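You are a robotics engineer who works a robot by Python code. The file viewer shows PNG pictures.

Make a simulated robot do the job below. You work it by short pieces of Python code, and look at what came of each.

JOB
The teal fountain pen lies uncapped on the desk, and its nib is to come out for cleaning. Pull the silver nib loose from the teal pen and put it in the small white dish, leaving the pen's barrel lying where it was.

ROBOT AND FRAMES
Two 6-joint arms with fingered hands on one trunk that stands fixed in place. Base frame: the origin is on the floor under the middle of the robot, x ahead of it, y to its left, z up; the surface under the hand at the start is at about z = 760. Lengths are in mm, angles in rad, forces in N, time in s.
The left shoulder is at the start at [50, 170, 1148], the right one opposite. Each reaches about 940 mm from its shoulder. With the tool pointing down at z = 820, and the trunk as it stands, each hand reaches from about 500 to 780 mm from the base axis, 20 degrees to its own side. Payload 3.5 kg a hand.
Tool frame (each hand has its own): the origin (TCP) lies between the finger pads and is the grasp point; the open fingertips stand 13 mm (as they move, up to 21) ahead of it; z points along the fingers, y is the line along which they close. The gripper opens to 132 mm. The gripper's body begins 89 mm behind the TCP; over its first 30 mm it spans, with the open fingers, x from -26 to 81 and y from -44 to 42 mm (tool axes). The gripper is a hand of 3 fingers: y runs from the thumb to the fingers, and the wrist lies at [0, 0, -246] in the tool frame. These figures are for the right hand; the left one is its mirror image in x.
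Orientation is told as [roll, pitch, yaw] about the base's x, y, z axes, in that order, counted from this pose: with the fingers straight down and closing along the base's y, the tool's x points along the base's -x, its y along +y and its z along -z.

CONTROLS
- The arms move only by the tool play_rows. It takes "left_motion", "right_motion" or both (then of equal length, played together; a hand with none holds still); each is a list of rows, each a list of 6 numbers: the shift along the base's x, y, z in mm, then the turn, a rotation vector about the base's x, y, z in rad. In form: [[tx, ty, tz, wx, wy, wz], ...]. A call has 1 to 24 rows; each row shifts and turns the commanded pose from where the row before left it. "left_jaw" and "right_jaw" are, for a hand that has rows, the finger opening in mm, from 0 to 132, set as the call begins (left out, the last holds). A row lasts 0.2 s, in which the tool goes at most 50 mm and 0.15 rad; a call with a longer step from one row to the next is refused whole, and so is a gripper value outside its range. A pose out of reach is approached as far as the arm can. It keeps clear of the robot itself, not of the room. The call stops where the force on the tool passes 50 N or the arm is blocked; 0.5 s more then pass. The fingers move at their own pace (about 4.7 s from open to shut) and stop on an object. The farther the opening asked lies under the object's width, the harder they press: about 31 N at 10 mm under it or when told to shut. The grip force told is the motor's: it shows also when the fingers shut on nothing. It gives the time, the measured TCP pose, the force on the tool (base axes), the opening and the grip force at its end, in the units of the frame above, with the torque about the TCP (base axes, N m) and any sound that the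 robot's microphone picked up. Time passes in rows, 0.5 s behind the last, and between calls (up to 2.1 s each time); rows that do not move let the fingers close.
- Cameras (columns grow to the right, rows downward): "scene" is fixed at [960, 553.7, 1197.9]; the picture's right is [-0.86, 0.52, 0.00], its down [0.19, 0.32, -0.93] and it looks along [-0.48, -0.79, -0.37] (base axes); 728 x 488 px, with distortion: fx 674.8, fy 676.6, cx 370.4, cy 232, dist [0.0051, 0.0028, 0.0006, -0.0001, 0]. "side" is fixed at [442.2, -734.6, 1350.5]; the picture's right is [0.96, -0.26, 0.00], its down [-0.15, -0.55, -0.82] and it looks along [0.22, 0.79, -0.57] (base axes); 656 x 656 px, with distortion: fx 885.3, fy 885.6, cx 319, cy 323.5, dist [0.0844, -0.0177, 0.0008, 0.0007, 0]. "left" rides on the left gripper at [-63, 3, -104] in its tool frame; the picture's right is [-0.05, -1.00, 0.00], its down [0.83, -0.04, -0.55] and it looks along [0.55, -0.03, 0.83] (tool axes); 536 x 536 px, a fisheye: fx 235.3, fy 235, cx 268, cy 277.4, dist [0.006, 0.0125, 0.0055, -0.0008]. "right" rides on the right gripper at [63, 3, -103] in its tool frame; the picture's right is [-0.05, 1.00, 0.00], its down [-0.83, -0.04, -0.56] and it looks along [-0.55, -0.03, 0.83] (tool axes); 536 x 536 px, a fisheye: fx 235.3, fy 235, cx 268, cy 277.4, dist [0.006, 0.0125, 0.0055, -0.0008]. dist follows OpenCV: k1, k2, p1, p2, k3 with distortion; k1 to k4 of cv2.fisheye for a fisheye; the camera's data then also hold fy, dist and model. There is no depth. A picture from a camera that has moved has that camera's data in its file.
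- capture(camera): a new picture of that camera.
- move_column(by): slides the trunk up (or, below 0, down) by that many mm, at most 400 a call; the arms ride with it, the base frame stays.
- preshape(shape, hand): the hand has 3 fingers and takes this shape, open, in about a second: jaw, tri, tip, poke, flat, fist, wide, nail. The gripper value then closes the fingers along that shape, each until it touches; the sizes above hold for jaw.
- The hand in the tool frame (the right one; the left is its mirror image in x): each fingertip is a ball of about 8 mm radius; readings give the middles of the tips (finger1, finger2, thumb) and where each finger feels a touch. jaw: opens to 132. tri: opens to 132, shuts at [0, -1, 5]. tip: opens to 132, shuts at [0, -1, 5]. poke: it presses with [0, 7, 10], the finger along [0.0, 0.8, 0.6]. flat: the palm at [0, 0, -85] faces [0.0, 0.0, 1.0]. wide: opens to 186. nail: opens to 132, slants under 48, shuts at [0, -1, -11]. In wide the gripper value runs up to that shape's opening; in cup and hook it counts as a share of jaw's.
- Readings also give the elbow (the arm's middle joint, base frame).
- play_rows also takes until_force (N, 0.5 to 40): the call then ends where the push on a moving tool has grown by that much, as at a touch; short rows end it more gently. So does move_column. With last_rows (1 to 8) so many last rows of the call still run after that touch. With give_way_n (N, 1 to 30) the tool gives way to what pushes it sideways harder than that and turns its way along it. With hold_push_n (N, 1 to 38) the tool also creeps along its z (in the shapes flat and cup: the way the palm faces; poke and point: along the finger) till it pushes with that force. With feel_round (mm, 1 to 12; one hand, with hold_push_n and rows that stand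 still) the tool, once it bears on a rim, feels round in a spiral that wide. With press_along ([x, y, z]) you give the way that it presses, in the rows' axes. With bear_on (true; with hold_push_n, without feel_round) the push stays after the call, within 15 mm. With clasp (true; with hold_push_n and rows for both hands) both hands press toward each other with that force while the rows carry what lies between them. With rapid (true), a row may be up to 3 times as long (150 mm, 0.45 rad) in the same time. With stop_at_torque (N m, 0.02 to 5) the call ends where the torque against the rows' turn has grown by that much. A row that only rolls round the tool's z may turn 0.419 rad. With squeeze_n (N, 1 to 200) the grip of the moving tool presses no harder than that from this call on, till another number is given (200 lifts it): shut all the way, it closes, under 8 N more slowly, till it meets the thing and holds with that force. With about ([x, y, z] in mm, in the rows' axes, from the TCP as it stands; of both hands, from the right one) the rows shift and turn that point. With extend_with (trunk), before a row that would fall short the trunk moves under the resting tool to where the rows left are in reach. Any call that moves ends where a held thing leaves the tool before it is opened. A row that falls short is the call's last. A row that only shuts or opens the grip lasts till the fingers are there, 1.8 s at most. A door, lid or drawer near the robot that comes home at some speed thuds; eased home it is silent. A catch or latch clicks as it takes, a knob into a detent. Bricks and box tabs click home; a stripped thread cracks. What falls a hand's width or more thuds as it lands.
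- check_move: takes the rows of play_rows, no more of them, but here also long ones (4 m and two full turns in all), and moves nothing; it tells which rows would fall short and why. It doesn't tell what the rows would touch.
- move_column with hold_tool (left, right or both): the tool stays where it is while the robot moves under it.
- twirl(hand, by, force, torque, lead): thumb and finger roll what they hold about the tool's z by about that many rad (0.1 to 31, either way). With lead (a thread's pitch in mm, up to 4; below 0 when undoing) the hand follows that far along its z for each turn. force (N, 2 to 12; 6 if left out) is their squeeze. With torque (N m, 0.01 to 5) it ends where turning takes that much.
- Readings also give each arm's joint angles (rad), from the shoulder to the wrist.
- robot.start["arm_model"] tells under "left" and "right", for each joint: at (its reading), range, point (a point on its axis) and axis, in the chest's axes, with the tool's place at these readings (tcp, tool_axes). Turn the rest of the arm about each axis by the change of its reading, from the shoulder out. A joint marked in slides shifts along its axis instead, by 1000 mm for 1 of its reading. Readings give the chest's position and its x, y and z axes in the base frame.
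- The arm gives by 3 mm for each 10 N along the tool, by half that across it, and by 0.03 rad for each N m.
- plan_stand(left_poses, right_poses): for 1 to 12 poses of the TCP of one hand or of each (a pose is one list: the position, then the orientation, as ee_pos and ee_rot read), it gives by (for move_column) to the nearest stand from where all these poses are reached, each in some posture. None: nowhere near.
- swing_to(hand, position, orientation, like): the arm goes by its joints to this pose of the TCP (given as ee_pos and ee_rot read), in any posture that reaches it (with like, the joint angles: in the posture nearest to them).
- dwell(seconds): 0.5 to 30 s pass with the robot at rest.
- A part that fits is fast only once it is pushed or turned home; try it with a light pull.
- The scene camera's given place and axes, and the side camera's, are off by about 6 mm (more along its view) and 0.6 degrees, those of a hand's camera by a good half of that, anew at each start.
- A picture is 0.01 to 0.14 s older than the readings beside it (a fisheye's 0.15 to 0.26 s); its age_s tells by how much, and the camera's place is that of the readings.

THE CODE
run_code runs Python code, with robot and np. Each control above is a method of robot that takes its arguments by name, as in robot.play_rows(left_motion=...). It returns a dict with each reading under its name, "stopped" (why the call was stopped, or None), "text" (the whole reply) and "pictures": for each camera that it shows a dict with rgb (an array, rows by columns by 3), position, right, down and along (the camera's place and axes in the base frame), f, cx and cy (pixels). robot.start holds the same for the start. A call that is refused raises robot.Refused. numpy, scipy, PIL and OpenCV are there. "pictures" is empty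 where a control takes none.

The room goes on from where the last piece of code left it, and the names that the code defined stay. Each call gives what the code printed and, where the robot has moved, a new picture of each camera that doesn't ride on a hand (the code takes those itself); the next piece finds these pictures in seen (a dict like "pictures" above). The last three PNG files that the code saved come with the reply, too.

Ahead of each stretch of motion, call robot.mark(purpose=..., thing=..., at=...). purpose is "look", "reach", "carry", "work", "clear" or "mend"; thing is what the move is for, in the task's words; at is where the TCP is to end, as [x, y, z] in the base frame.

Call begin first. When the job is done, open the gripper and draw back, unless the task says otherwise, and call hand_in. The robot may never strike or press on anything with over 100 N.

Request:
begin()

```text
The code runs in /workdir/runs/start0.
time: 0.0
left_ee_pos: [644.6, 183.6, 1017.2]
left_ee_rot: [-0.002, 0.002, 0.0]
left_contact_force: [0.0, 0.3, -0.1]
left_ft_torque: [-0.01, -0.03, -0.01]
left_width: 131.6
left_gripper_force: 0.0
left_shape: jaw
left_fingertips: [[-12.0, 73.4, 5.3], [11.7, 74.8, 5.8], [0.4, -74.8, 4.6]]
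left_joint angles: [0.024, 1.765, 0.0, 0.185, 0.0, -1.765, 1.546]
left_elbow: [544.0, 185.2, 1243.7]
right_ee_pos: [571.1, -349.7, 1059.1]
right_ee_rot: [0.001, 0.002, 0.001]
right_contact_force: [-0.2, -0.1, 0.4]
right_ft_torque: [0.0, 0.02, 0.0]
right_width: 132.0
right_gripper_force: 0.0
right_shape: jaw
right_fingertips: [[11.8, 74.3, 4.2], [-12.5, 73.5, 5.3], [0.1, -74.6, 4.2]]
right_joint angles: [0.332, 1.852, 0.0, 0.154, 0.0, -1.852, -1.902]
right_elbow: [482.3, -317.3, 1277.1]
trunk travel left (down, up): [-633.0, 77.0]
chest position: [0.8, 0.4, 1147.2]
chest axes: [[1.0, -0.0002, -0.001], [0.0002, 1.0, 0.0002], [0.001, -0.0002, 1.0]]
at 0 s; pictures: scene, side
```

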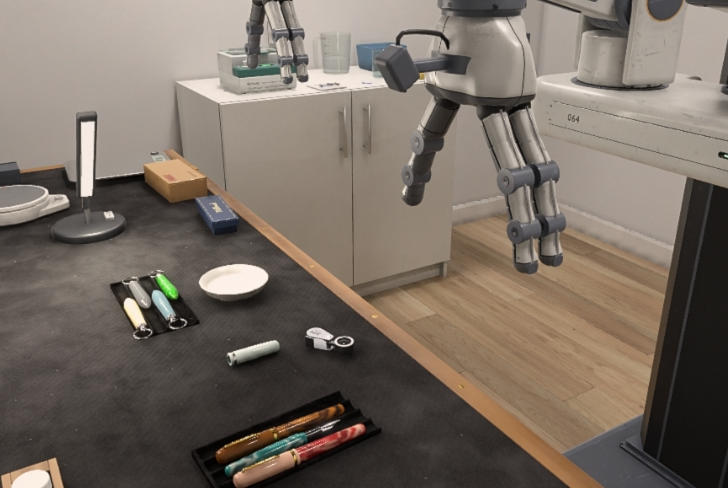

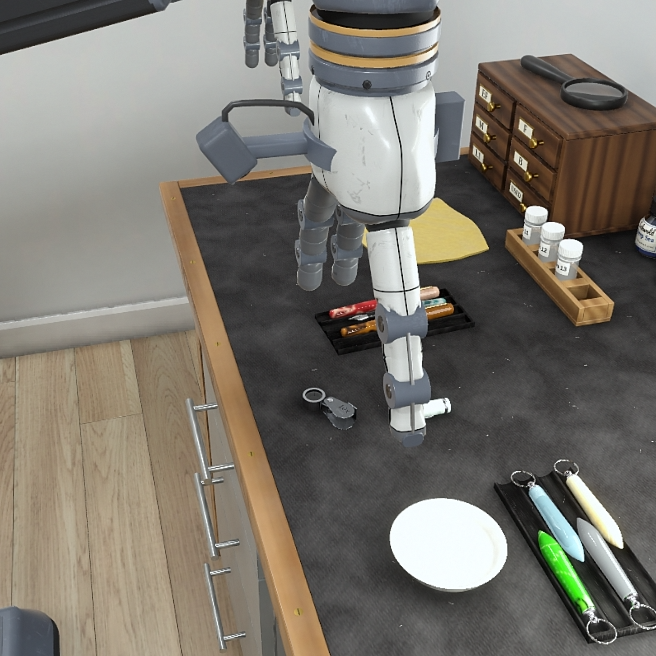

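```python
from PIL import Image
import cv2
print(robot.start.keys())
P={}
for c in ['scene','side','left','right']:
    r=robot.capture(camera=c)
    p=r['pictures'][c]; P[c]=p
    print(c,{k:v for k,v in p.items() if k!='rgb'})
def crop(p,x0,y0,x1,y1,s,fn):
    im=Image.fromarray(p['rgb']).crop((x0,y0,x1,y1)).resize((int((x1-x0)*s),int((y1-y0)*s)),Image.BICUBIC); im.save(fn)
crop(P['left'],0,0,536,536,2,'l.png')
crop(P['right'],0,0,536,536,2,'r.png')
crop(P['scene'],180,370,400,488,5,'s.png')
print(robot.start['arm_model'])
```

```text
dict_keys(['stopped', 'text', 'time', 'left_ee_pos', 'left_ee_rot', 'left_contact_force', 'left_ft_torque', 'left_width', 'left_gripper_force', 'left_shape', 'left_fingertips', 'left_joint angles', 'left_elbow', 'right_ee_pos', 'right_ee_rot', 'right_contact_force', 'right_ft_torque', 'right_width', 'right_gripper_force', 'right_shape', 'right_fingertips', 'right_joint angles', 'right_elbow', 'trunk travel left (down, up)', 'chest position', 'chest axes', 'pictures', 'arm_model'])
scene {'position': array([ 960. ,  553.7, 1197.9]), 'right': array([-0.8551,  0.5185,  0.    ]), 'down': array([ 0.1938,  0.3197, -0.9275]), 'along': array([-0.4809, -0.7931, -0.3739]), 'f': 674.8, 'cx': 370.4, 'cy': 232.0, 'fy': 676.6, 'dist': array([ 0.0051,  0.0028,  0.0006, -0.0001,  0.    ]), 'model': 'radial', 'age_s': 0.035}
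side {'position': array([ 442.2, -734.6, 1350.5]), 'right': array([ 0.9645, -0.264 ,  0.    ]), 'down': array([-0.1513, -0.5529, -0.8194]), 'along': array([ 0.2163,  0.7903, -0.5732]), 'f': 885.3, 'cx': 319.0, 'cy': 323.5, 'fy': 885.6, 'dist': array([ 0.0844, -0.0177,  0.0008,  0.0007,  0.    ]), 'model': 'radial', 'age_s': 0.025}
left {'position': array([ 708.5,  188.2, 1120.7]), 'right': array([ 0.0516, -0.9987, -0.0011]), 'down': array([-0.8303, -0.0435,  0.5556]), 'along': array([-0.5549, -0.0278, -0.8314]), 'f': 235.3, 'cx': 268.0, 'cy': 277.4, 'fy': 235.0, 'dist': array([ 0.006 ,  0.0125,  0.0055, -0.0008]), 'model': 'fisheye', 'age_s': 0.197}
right {'position': array([ 510.6, -346.1, 1162.4]), 'right': array([0.0524, 0.9986, 0.0014]), 'down': array([ 0.831 , -0.0443,  0.5545]), 'along': array([ 0.5538, -0.0279, -0.8322]), 'f': 235.3, 'cx': 268.0, 'cy': 277.4, 'fy': 235.0, 'dist': array([ 0.006 ,  0.0125,  0.0055, -0.0008]), 'model': 'fisheye', 'age_s': 0.202}
{'left': {'at': [0.02409, 1.76523, 0.0, 0.18518, -0.00017, -1.76505, 1.54654], 'range': [[-1.8675, 1.8675], [0.66323, 2.40855], [0.0, 0.0], [0.0, 0.27925], [-2.86234, 2.86234], [-2.00713, 2.00713], [-3.00197, 3.00197]], 'point': [[48.9, 170.2, -129.2], [48.8, 170.2, 0.8], [343.0, 177.4, 59.0], [544.3, 182.2, 98.9], [544.3, 182.2, 98.9], [642.3, 184.6, 118.3], [642.4, 184.6, 53.3]], 'axis': [[-0.001, 0.0002, 1.0], [0.0242, -0.9997, 0.0002], [0.0, 0.0, 0.0], [0.9807, 0.0237, 0.1942], [-0.9807, -0.0237, -0.1942], [0.0242, -0.9997, 0.0001], [-0.0012, 0.0001, 1.0]], 'slides': [False, False, False, True, False, False, False], 'tcp': [642.6, 184.6, -128.1], 'tool_axes': [[-1.0, 0.0001, -0.0012], [0.0001, 1.0, -0.0001], [0.0012, -0.0001, -1.0]]}, 'right': {'at': [0.33109, 1.85145, 0.0, 0.15324, 0.0, -1.85145, -1.90171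], 'range': [[-1.8675, 1.8675], [0.66323, 2.40855], [0.0, 0.0], [0.0, 0.27925], [-2.86234, 2.86234], [-2.00713, 2.00713], [-3.00197, 3.00197]], 'point': [[48.9, -169.8, -129.2], [48.8, -169.8, 0.8], [321.3, -263.5, 84.2], [478.7, -317.6, 132.4], [478.7, -317.6, 132.4], [569.5, -348.8, 160.2], [569.6, -348.8, 95.2]], 'axis': [[0.001, -0.0002, -1.0], [-0.3251, -0.9457, -0.0001], [0.0, 0.0, 0.0], [0.9084, -0.3123, 0.278], [0.9084, -0.3123, 0.278], [-0.3251, -0.9457, -0.0001], [0.001, -0.0002, -1.0]], 'slides': [False, False, False, True, False, False, False], 'tcp': [569.8, -348.9, -86.1], 'tool_axes': [[-1.0, 0.0002, -0.001], [0.0002, 1.0, -0.0002], [0.001, -0.0002, -1.0]]}}
at 0 s; pictures: l.png, r.png, s.png
```

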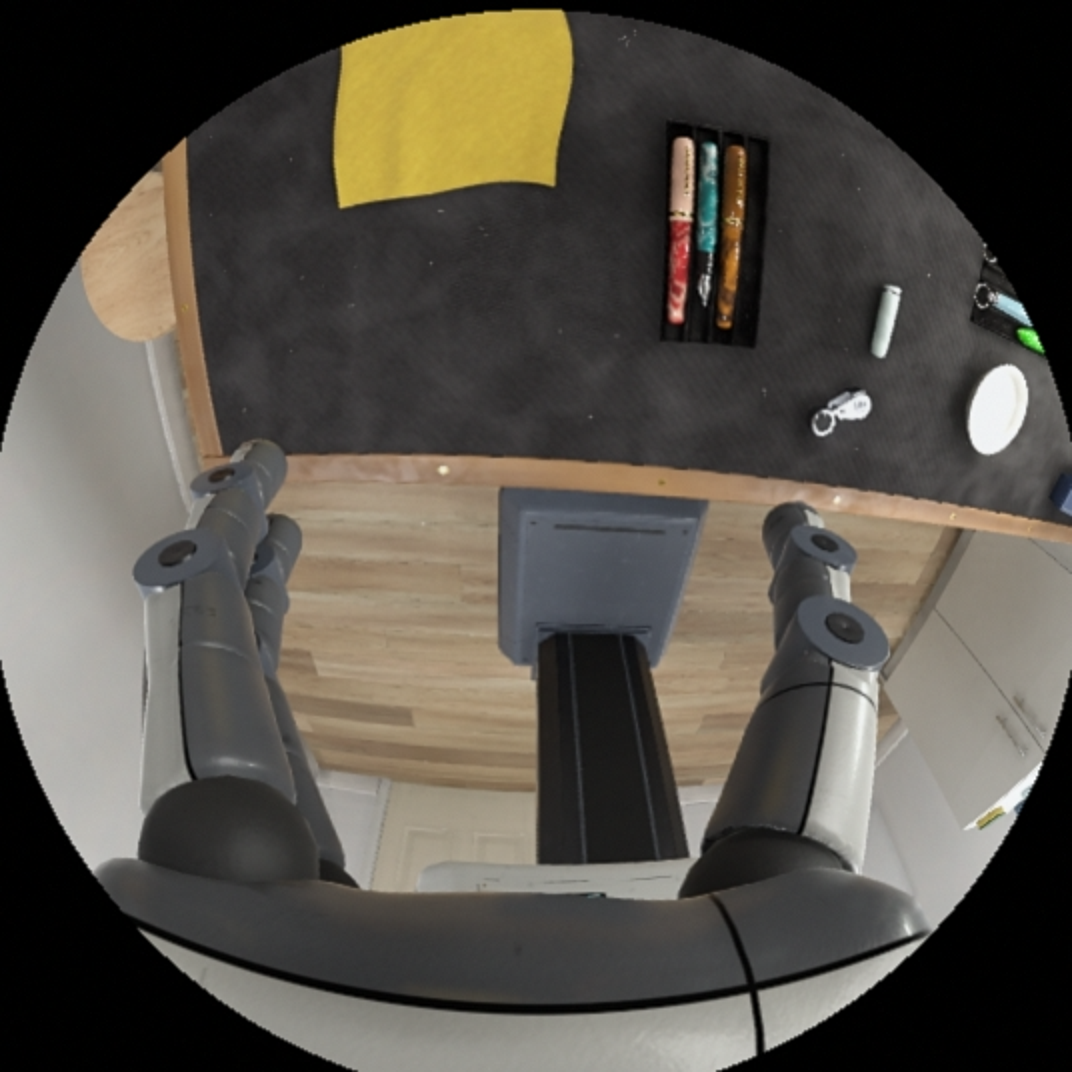

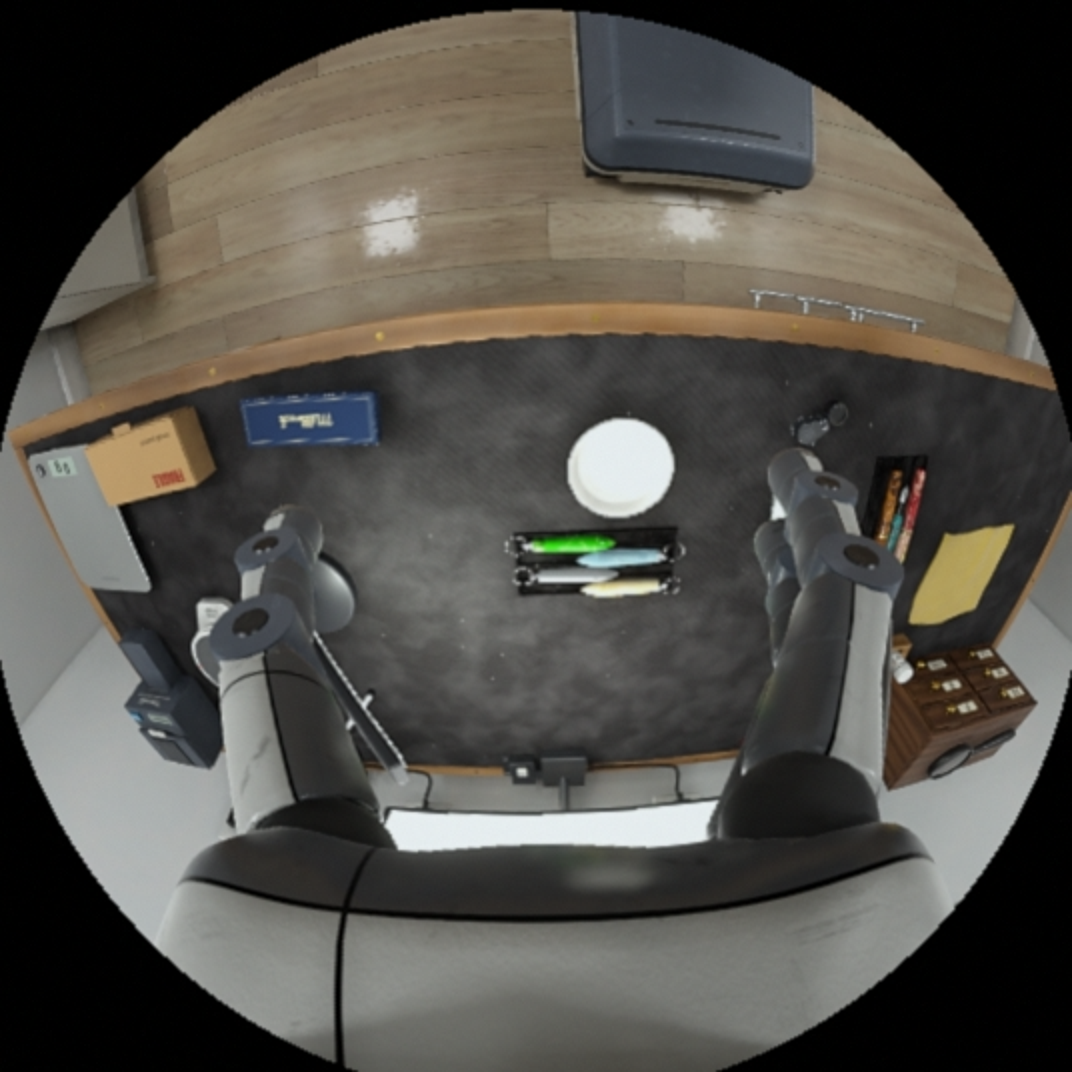

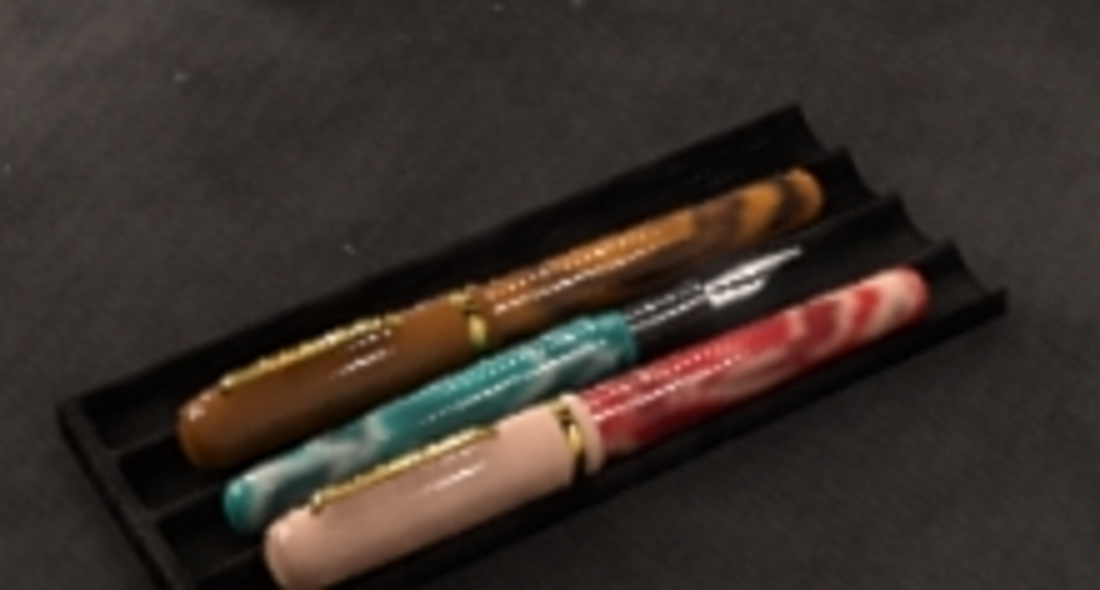

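```python
crop(P['left'],320,50,400,180,9,'l.png')
crop(P['side'],305,275,485,365,6,'r.png')
crop(P['right'],425,215,485,295,12,'s.png')
def Kof(p): return np.array([[p['f'],0,p['cx']],[0,p['fy'],p['cy']],[0,0,1.]])
def Rof(p): return np.array([p['right'],p['down'],p['along']])
def ray(p,u,v):
    pt=np.array([[[u,v]]],float)
    if p['model']=='fisheye': n=cv2.fisheye.undistortPoints(pt,Kof(p),np.array(p['dist'],float))
    else: n=cv2.undistortPoints(pt,Kof(p),np.array(p['dist'],float))
    d=Rof(p).T@np.array([n[0,0,0],n[0,0,1],1.]); return d/np.linalg.norm(d)
def onz(p,u,v,z):
    d=ray(p,u,v); o=np.array(p['position']); return o+d*(z-o[2])/d[2]
def proj(p,X):
    X=np.atleast_2d(np.array(X,float)); c=(X-p['position'])@Rof(p).T
    if p['model']=='fisheye':
        r=np.hypot(c[:,0],c[:,1]); th=np.arctan2(r,c[:,2]); k=p['dist']
        td=th*(1+k[0]*th**2+k[1]*th**4+k[2]*th**6+k[3]*th**8)
        return np.c_[p['cx']+p['f']*td*c[:,0]/r,p['cy']+p['fy']*td*c[:,1]/r]
    return cv2.projectPoints(c,np.zeros(3),np.zeros(3),Kof(p),np.array(p['dist'],float))[0][:,0]
def tri(obs):
    A=np.zeros((3,3));b=np.zeros(3)
    for p,u,v in obs:
        d=ray(p,u,v);M=np.eye(3)-np.outer(d,d);A+=M;b+=M@p['position']
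    X=np.linalg.solve(A,b)
    return X,[np.round(proj(p,X)[0]-[u,v],1) for p,u,v in obs]
```

```text
at 0 s; pictures: l.png, r.png, s.png
```

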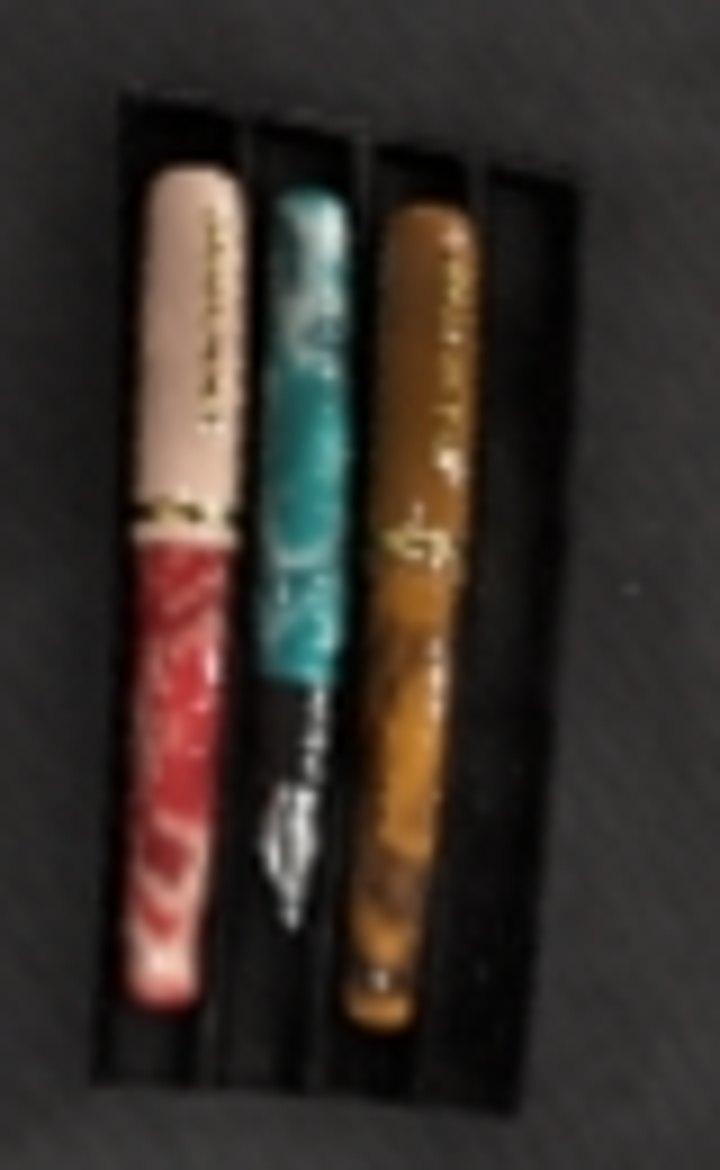

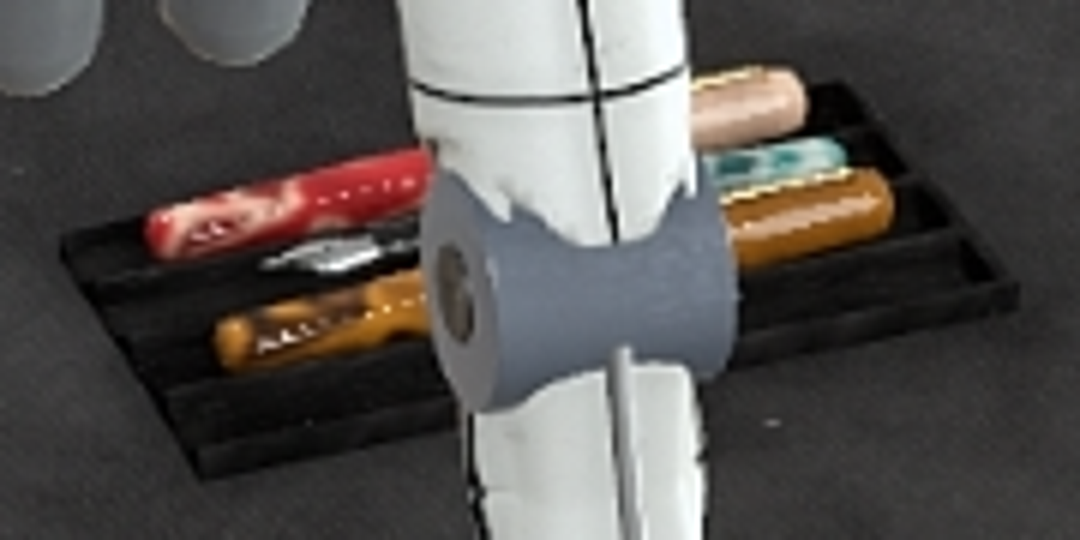

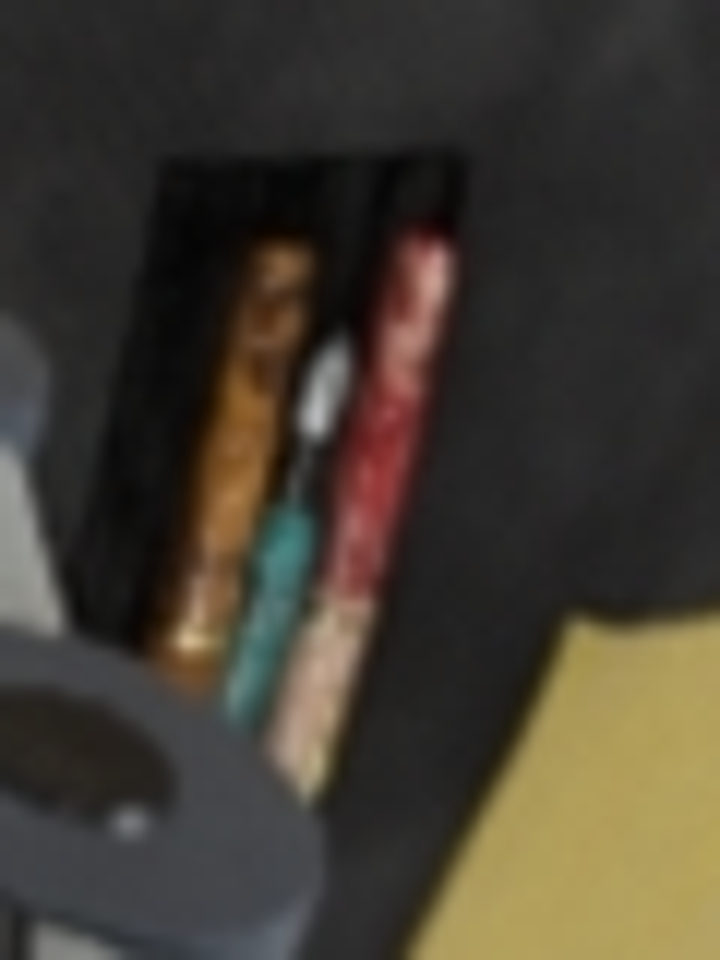

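```python
L=lambda x,y:(P['left'],320+x/9-.5,50+y/9-.5)
S=lambda x,y:(P['scene'],180+x/5-.5,370+y/5-.5)
D=lambda x,y:(P['side'],305+x/6-.5,275+y/6-.5)
R=lambda x,y:(P['right'],425+x/12-.5,215+y/12-.5)
pts={
'nibtip':[L(290,930),S(802,250),D(260,266),R(345,325)],
'nibbase':[L(292,790),S(712,290),D(378,246),R(312,440)],
'tealfront':[L(300,682),S(632,335),R(292,505)],
'tealend':[L(312,188),S(228,508),D(845,156)],
'redend':[L(162,1008),S(925,290),D(146,232),R(428,228)],
'redcapend':[L(195,165),S(270,555),D(806,95)],
'redring':[L(185,513),S(572,435)],
'brownend':[L(378,1032),S(820,190),D(217,343),R(285,235)],
'browncapend':[L(432,203),S(182,435),D(892,198)],
'brownring':[L(418,545),S(475,320),R(195,638)],
'tray_nl':[L(90,1085),S(1005,293),D(62,236),R(468,155)],
'tray_nr':[L(520,1113),S(797,105),D(197,455),R(160,160)],
'tray_fr':[L(585,175),S(57,405),D(1018,285)],
'tray_fl':[L(120,92),D(845,80)],
'dish':[(P['left'],998/2,408/2),(P['scene'],233.5,279),(P['side'],448,542),(P['right'],621/2,467/2)],
}
for k,o in pts.items():
    X,e=tri(o); print(k,X.round(1),e, 'L@770',onz(*o[0],770).round(1))
```

```text
nibtip [697.8  63.9 770.9] [array([0.6, 2.2]), array([0.7, 2. ]), array([2.2, 0.1]), array([0.4, 0.5])] L@770 [700.9  65.  770. ]
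nibbase [721.3  65.8 770.7] [array([1.2, 2.3]), array([-1.4,  3.1]), array([ 1.5, -0.4]), array([0.8, 0. ])] L@770 [724.4  67.9 770. ]
tealfront [739.2  67.2 769.2] [array([0.5, 2.5]), array([-1.2,  2.4]), array([0.3, 1. ])] L@770 [742.7  68.7 770. ]
tealend [822.1  74.2 771. ] [array([0.4, 2.8]), array([-0.4,  2.3]), array([ 2.4, -2.1])] L@770 [826.6  74.8 770. ]
redend [680.4  83.4 767.6] [array([0.3, 2.6]), array([1.1, 1.7]), array([2. , 1.2]), array([0.4, 1.3])] L@770 [684.4  85.2 770. ]
redcapend [821.   93.3 774. ] [array([1. , 2.8]), array([-0.3,  3. ]), array([ 2.2, -2.3])] L@770 [826.4  93.9 770. ]
redring [764.5  94.3 779.5] [array([-0.7,  0.7]), array([-1.5, -0.5])] L@770 [767.3  90.7 770. ]
brownend [682.8  44.7 767.6] [array([0.4, 2.2]), array([0.9, 1.7]), array([1.6, 1. ]), array([0.4, 1.2])] L@770 [686.2  46.9 770. ]
browncapend [823.7  54.8 773.5] [array([0.6, 2.8]), array([-0.4,  2.6]), array([ 2.3, -2.2])] L@770 [828.9  54.7 770. ]
brownring [766.   50.5 772.2] [array([0.8, 2.5]), array([-2.6,  2.7]), array([0.7, 0.5])] L@770 [769.8  51.4 770. ]
tray_nl [665.7  91.6 764.8] [array([1.4, 2.4]), array([2.1, 3. ]), array([2. , 0.5]), array([0.4, 1.1])] L@770 [669.7  95.7 770. ]
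tray_nr [671.2  13.4 764.5] [array([0.5, 3.3]), array([0.8, 2.3]), array([2.9, 2.2]), array([1.2, 1.6])] L@770 [676.8  18.  770. ]
tray_fr [838.6  27.2 767.9] [array([0.3, 2.2]), array([-0. ,  1.8]), array([ 2.3, -1.8])] L@770 [841.2  28.8 770. ]
tray_fl [835.3 106.1 765.1] [array([-0.6,  1.8]), array([ 2.2, -0.8])] L@770 [836.6 106.5 770. ]
dish [ 679.5 -279.5  779.4] [array([-0.9,  1.8]), array([0.7, 0.9]), array([ 2.3, -0.5]), array([-0.5,  1.9])] L@770 [ 683.1 -293.6  770. ]
at 0 s; pictures: none, as the robot has not moved
```

```python
crop(P['scene'],385,130,585,290,5,'l.png')
crop(P['side'],280,190,450,460,4,'r.png')
crop(P['left'],60,200,460,340,3,'s.png')
```

```text
at 0 s; pictures: l.png, r.png, s.png
```

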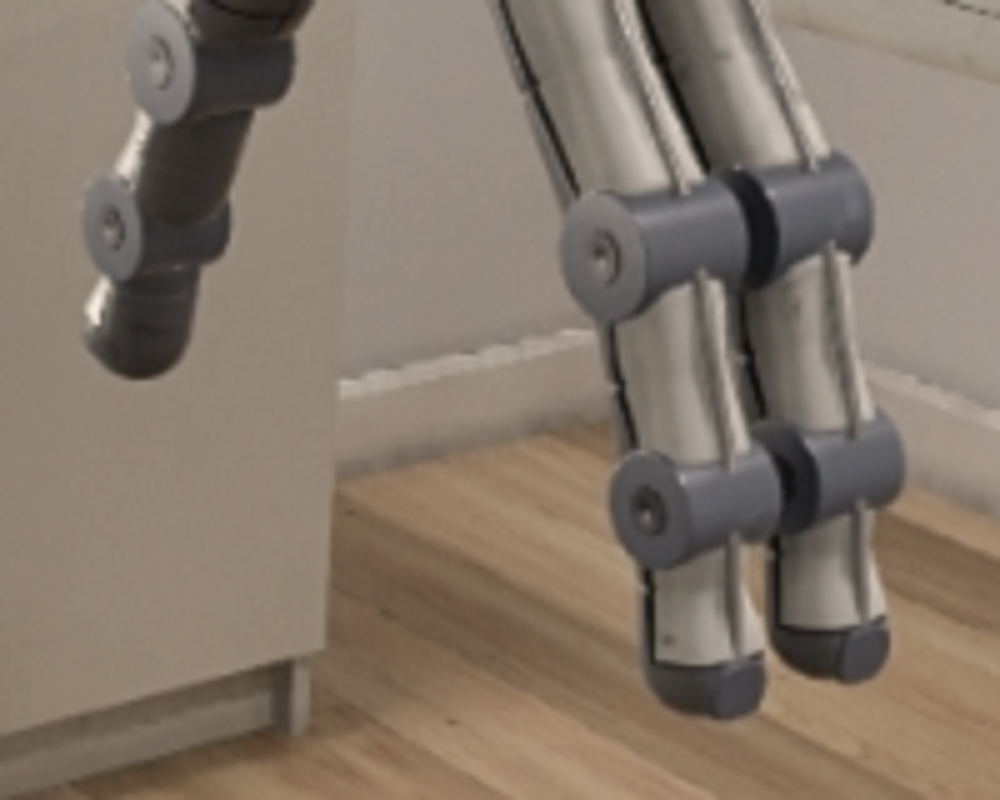

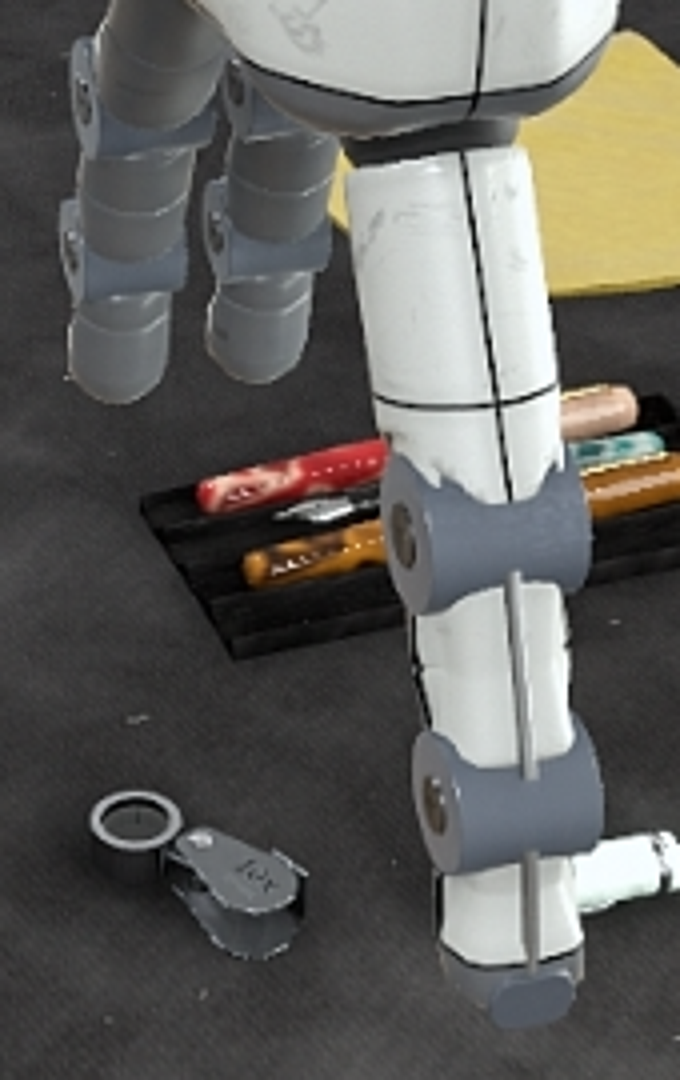

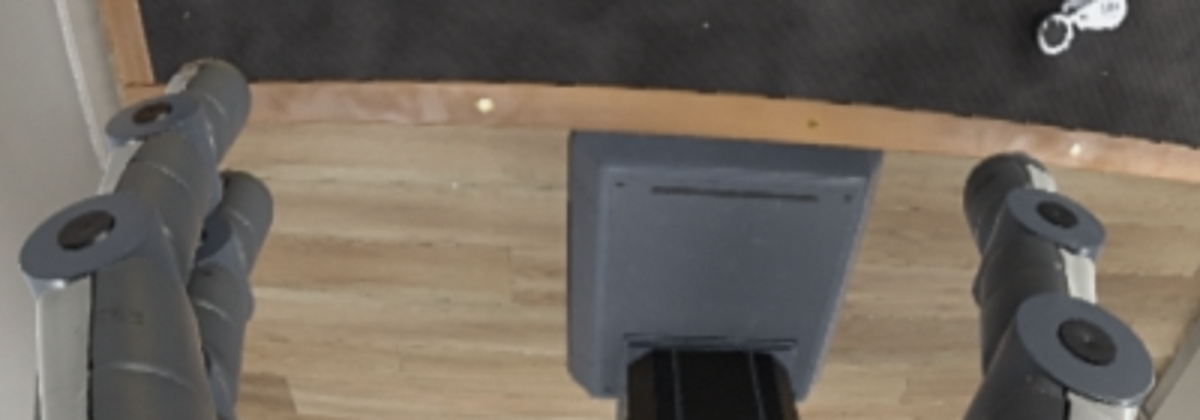

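```python
robot.mark(purpose="reach",thing="teal pen's barrel",at=[795,72,790])
r=robot.preshape(shape='poke',hand='left')
robot.mark(purpose="reach",thing="silver nib",at=[712,65,772])
r=robot.preshape(shape='nail',hand='right')
print(r['text'])
P0=dict(P)
def cap(*cs):
    out={}
    for c in cs: out[c]=robot.capture(camera=c)['pictures'][c]
    return out
P1=cap('scene','side','left','right')
crop(P1['left'],0,0,536,536,2,'l.png')
crop(P1['right'],0,0,536,536,2,'r.png')
```

```text
time: 2.5
left_ee_pos: [644.8, 183.9, 1016.9]
left_ee_rot: [-0.002, 0.002, 0.0]
left_contact_force: [-0.2, -0.1, 0.1]
left_ft_torque: [0.03, -0.05, 0.01]
left_width: 0.0
left_gripper_force: 0.1
left_shape: poke
left_fingertips: [[-12.1, 17.1, -22.0], [11.8, 17.1, -22.0], [0.4, 28.3, -18.4]]
left_joint angles: [0.024, 1.765, 0.0, 0.185, 0.0, -1.765, 1.546]
left_elbow: [544.0, 185.2, 1243.7]
right_ee_pos: [571.2, -349.8, 1059.2]
right_ee_rot: [0.001, 0.002, 0.001]
right_contact_force: [0.3, 0.0, -0.1]
right_ft_torque: [-0.01, 0.03, 0.0]
right_width: 132.0
right_gripper_force: 0.0
right_shape: nail
right_fingertips: [[11.8, 74.3, 4.2], [-12.5, 73.5, 5.3], [0.1, -74.6, 4.2]]
right_joint angles: [0.332, 1.852, 0.0, 0.154, 0.0, -1.852, -1.902]
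right_elbow: [482.3, -317.3, 1277.1]
trunk travel left (down, up): [-633.0, 77.0]
chest position: [0.8, 0.4, 1147.2]
chest axes: [[1.0, 0.0, -0.0011], [0.0, 1.0, 0.0002], [0.0011, -0.0002, 1.0]]
at 2 s; pictures: scene, side, l.png, r.png
```

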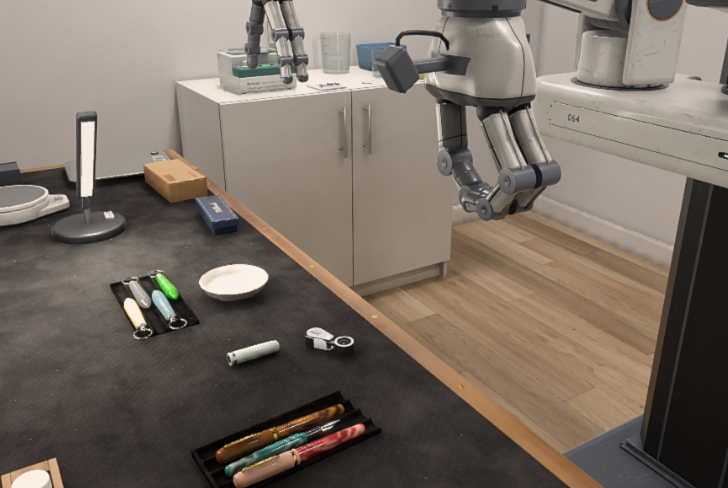

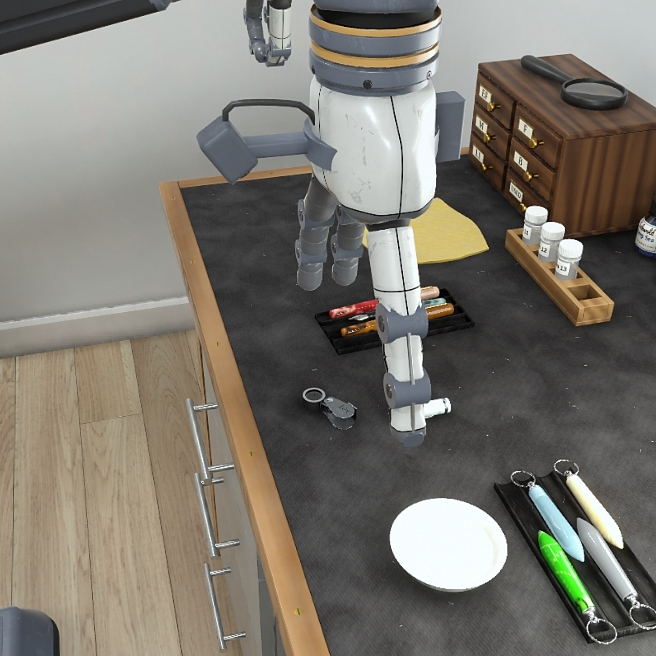

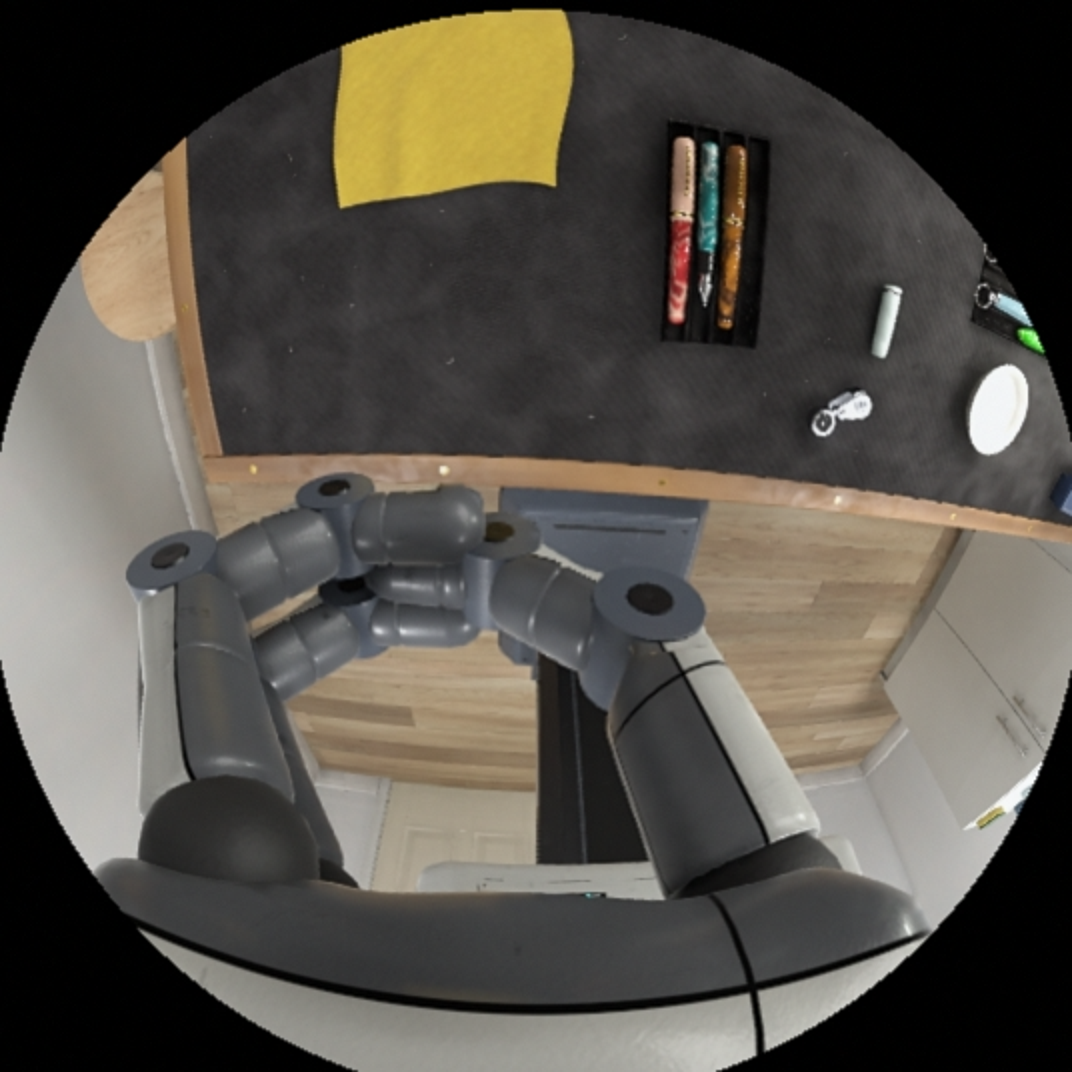

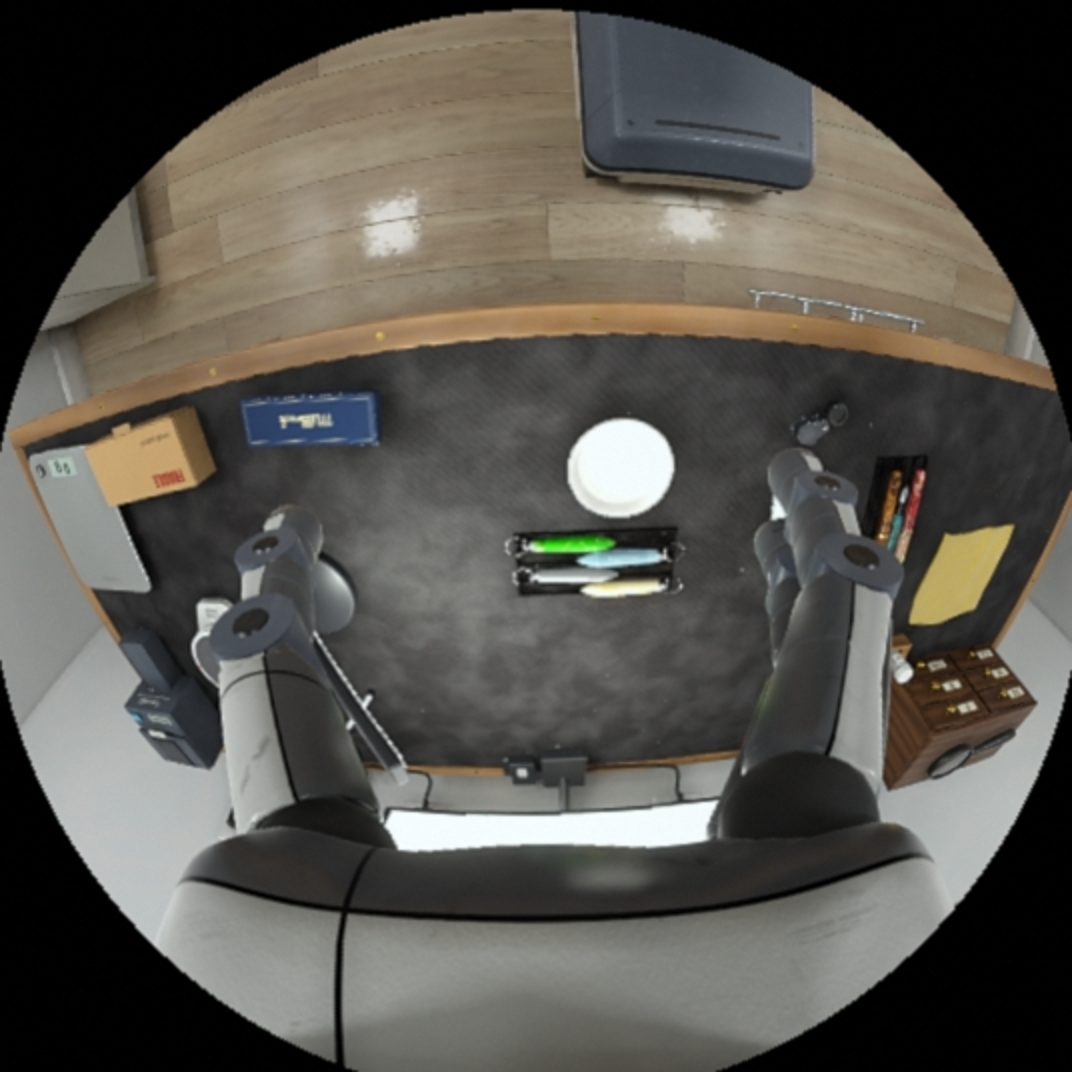

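```python
r=robot.capture(camera='scene'); print(r['text'])
crop(r['pictures']['scene'],400,80,580,240,6,'l.png')
import inspect
print([a for a in dir(robot) if not a.startswith('_')])
```

```text
taken
['Refused', 'start']
at 2 s; pictures: l.png
```

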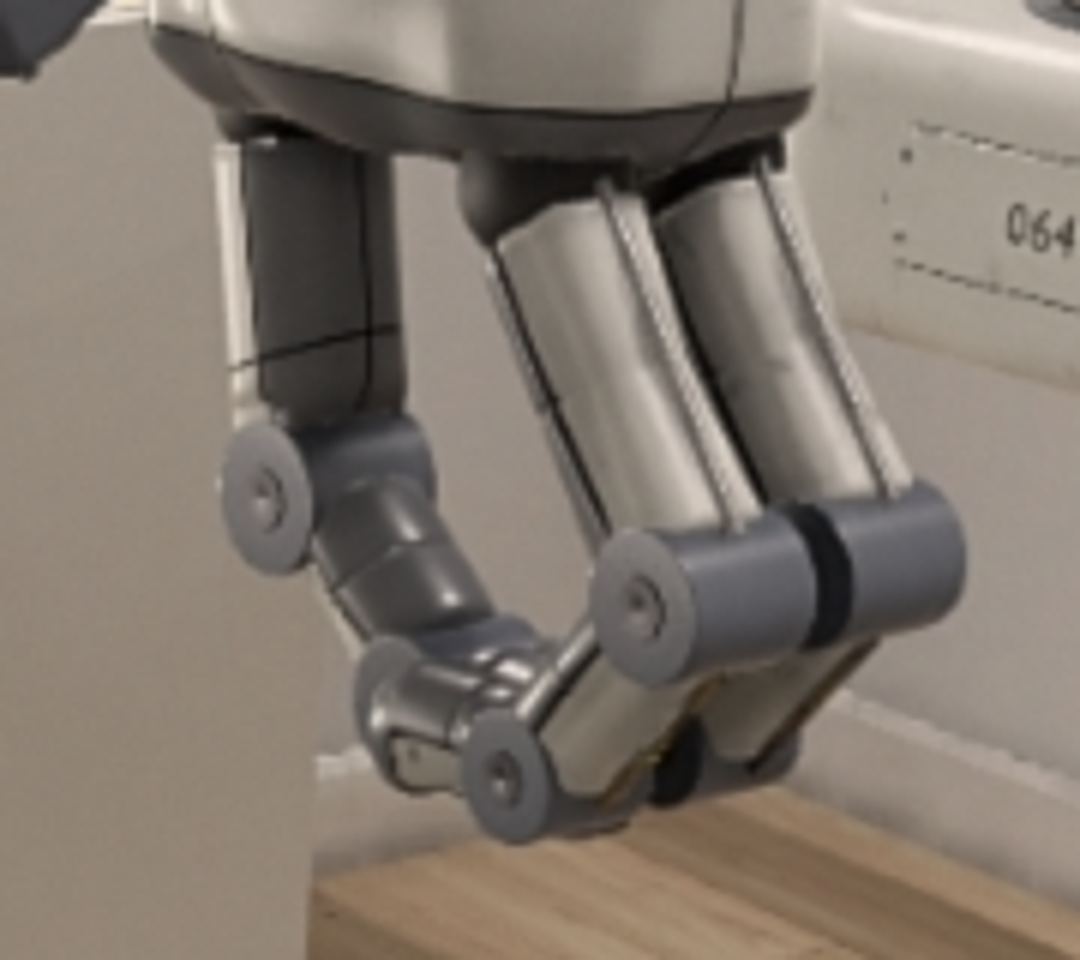

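```python
from scipy.spatial.transform import Rotation as Rot
R0=np.diag([-1.,1,-1])
def Rtool(rpy): return Rot.from_euler('xyz',rpy).as_matrix()@R0
def rpy_of(R): return Rot.from_matrix(R@R0.T).as_euler('xyz')
cmd={'left':[np.array([644.6,183.6,1017.2]),Rtool([0,0,0])],'right':[np.array([571.1,-349.7,1059.1]),Rtool([0,0,0])]}
def ease(n):
    t=np.linspace(0,1,n+1); s=t*t*(3-2*t); s=0.7*s+0.3*t; return np.diff(s)
def rows_to(p0,Ra,p1,Rb,n):
    w=Rot.from_matrix(Rb@Ra.T).as_rotvec(); d=np.array(p1,float)-p0
    return [list(map(float,np.r_[d*k,w*k])) for k in ease(n)]
def pose(r,h): return np.array(r[h+'_ee_pos']),Rtool(r[h+'_ee_rot'])
def show(r,hs=('left','right')):
    print('stopped:',r['stopped'])
    for l in r['text'].split('\n'):
        if l.startswith(('chest a','trunk')) : continue
        if l.startswith('left') and 'left' not in hs: continue
        if l.startswith('right') and 'right' not in hs: continue
        print(l)
tgt=[660,-90,900]
rows=rows_to(*cmd['right'],tgt,Rtool([0,-0.15,0.05]),20)
robot.mark(purpose="reach",thing="silver nib",at=tgt)
r=robot.play_rows(right_motion=rows,right_jaw=14); last=r
show(r)
P2=cap('scene','side','left','right')
crop(P2['right'],0,0,536,536,2,'r.png')
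crop(P2['right'],180,190,360,350,6,'r2.png')
u,v=proj(P2['scene'],r['right_ee_pos'])[0].astype(int)
crop(P2['scene'],u-80,v-120,u+80,v+40,6,'s.png')
```

```text
stopped: None
time: 7.6
left_ee_pos: [644.6, 183.9, 1017.4]
left_ee_rot: [-0.002, 0.002, 0.0]
left_contact_force: [0.4, 0.0, -0.1]
left_ft_torque: [0.0, 0.0, 0.01]
left_width: 0.0
left_gripper_force: 0.1
left_shape: poke
left_fingertips: [[-12.0, 18.3, -22.8], [11.9, 18.7, -22.9], [0.1, 28.5, -20.6]]
left_joint angles: [0.024, 1.766, 0.0, 0.185, 0.0, -1.766, 1.546]
left_elbow: [541.5, 183.4, 1246.1]
right_ee_pos: [660.9, -88.9, 900.7]
right_ee_rot: [0.0, -0.149, 0.045]
right_contact_force: [0.0, 0.5, 0.1]
right_ft_torque: [-0.03, 0.01, -0.02]
right_width: 14.4
right_gripper_force: 0.0
right_shape: nail
right_fingertips: [[11.4, 14.9, -11.1], [-12.1, 15.5, -10.5], [-0.2, -16.0, -12.0]]
right_joint angles: [-0.136, 1.569, 0.0, 0.159, -0.014, -1.419, -1.478]
right_elbow: [523.8, -103.0, 1149.6]
right joints allow a turn about the tool's z of: [4.363, -1.396]
chest position: [0.9, 0.7, 1147.2]
at 8 s; pictures: scene, side, r.png, r2.png, s.png
```

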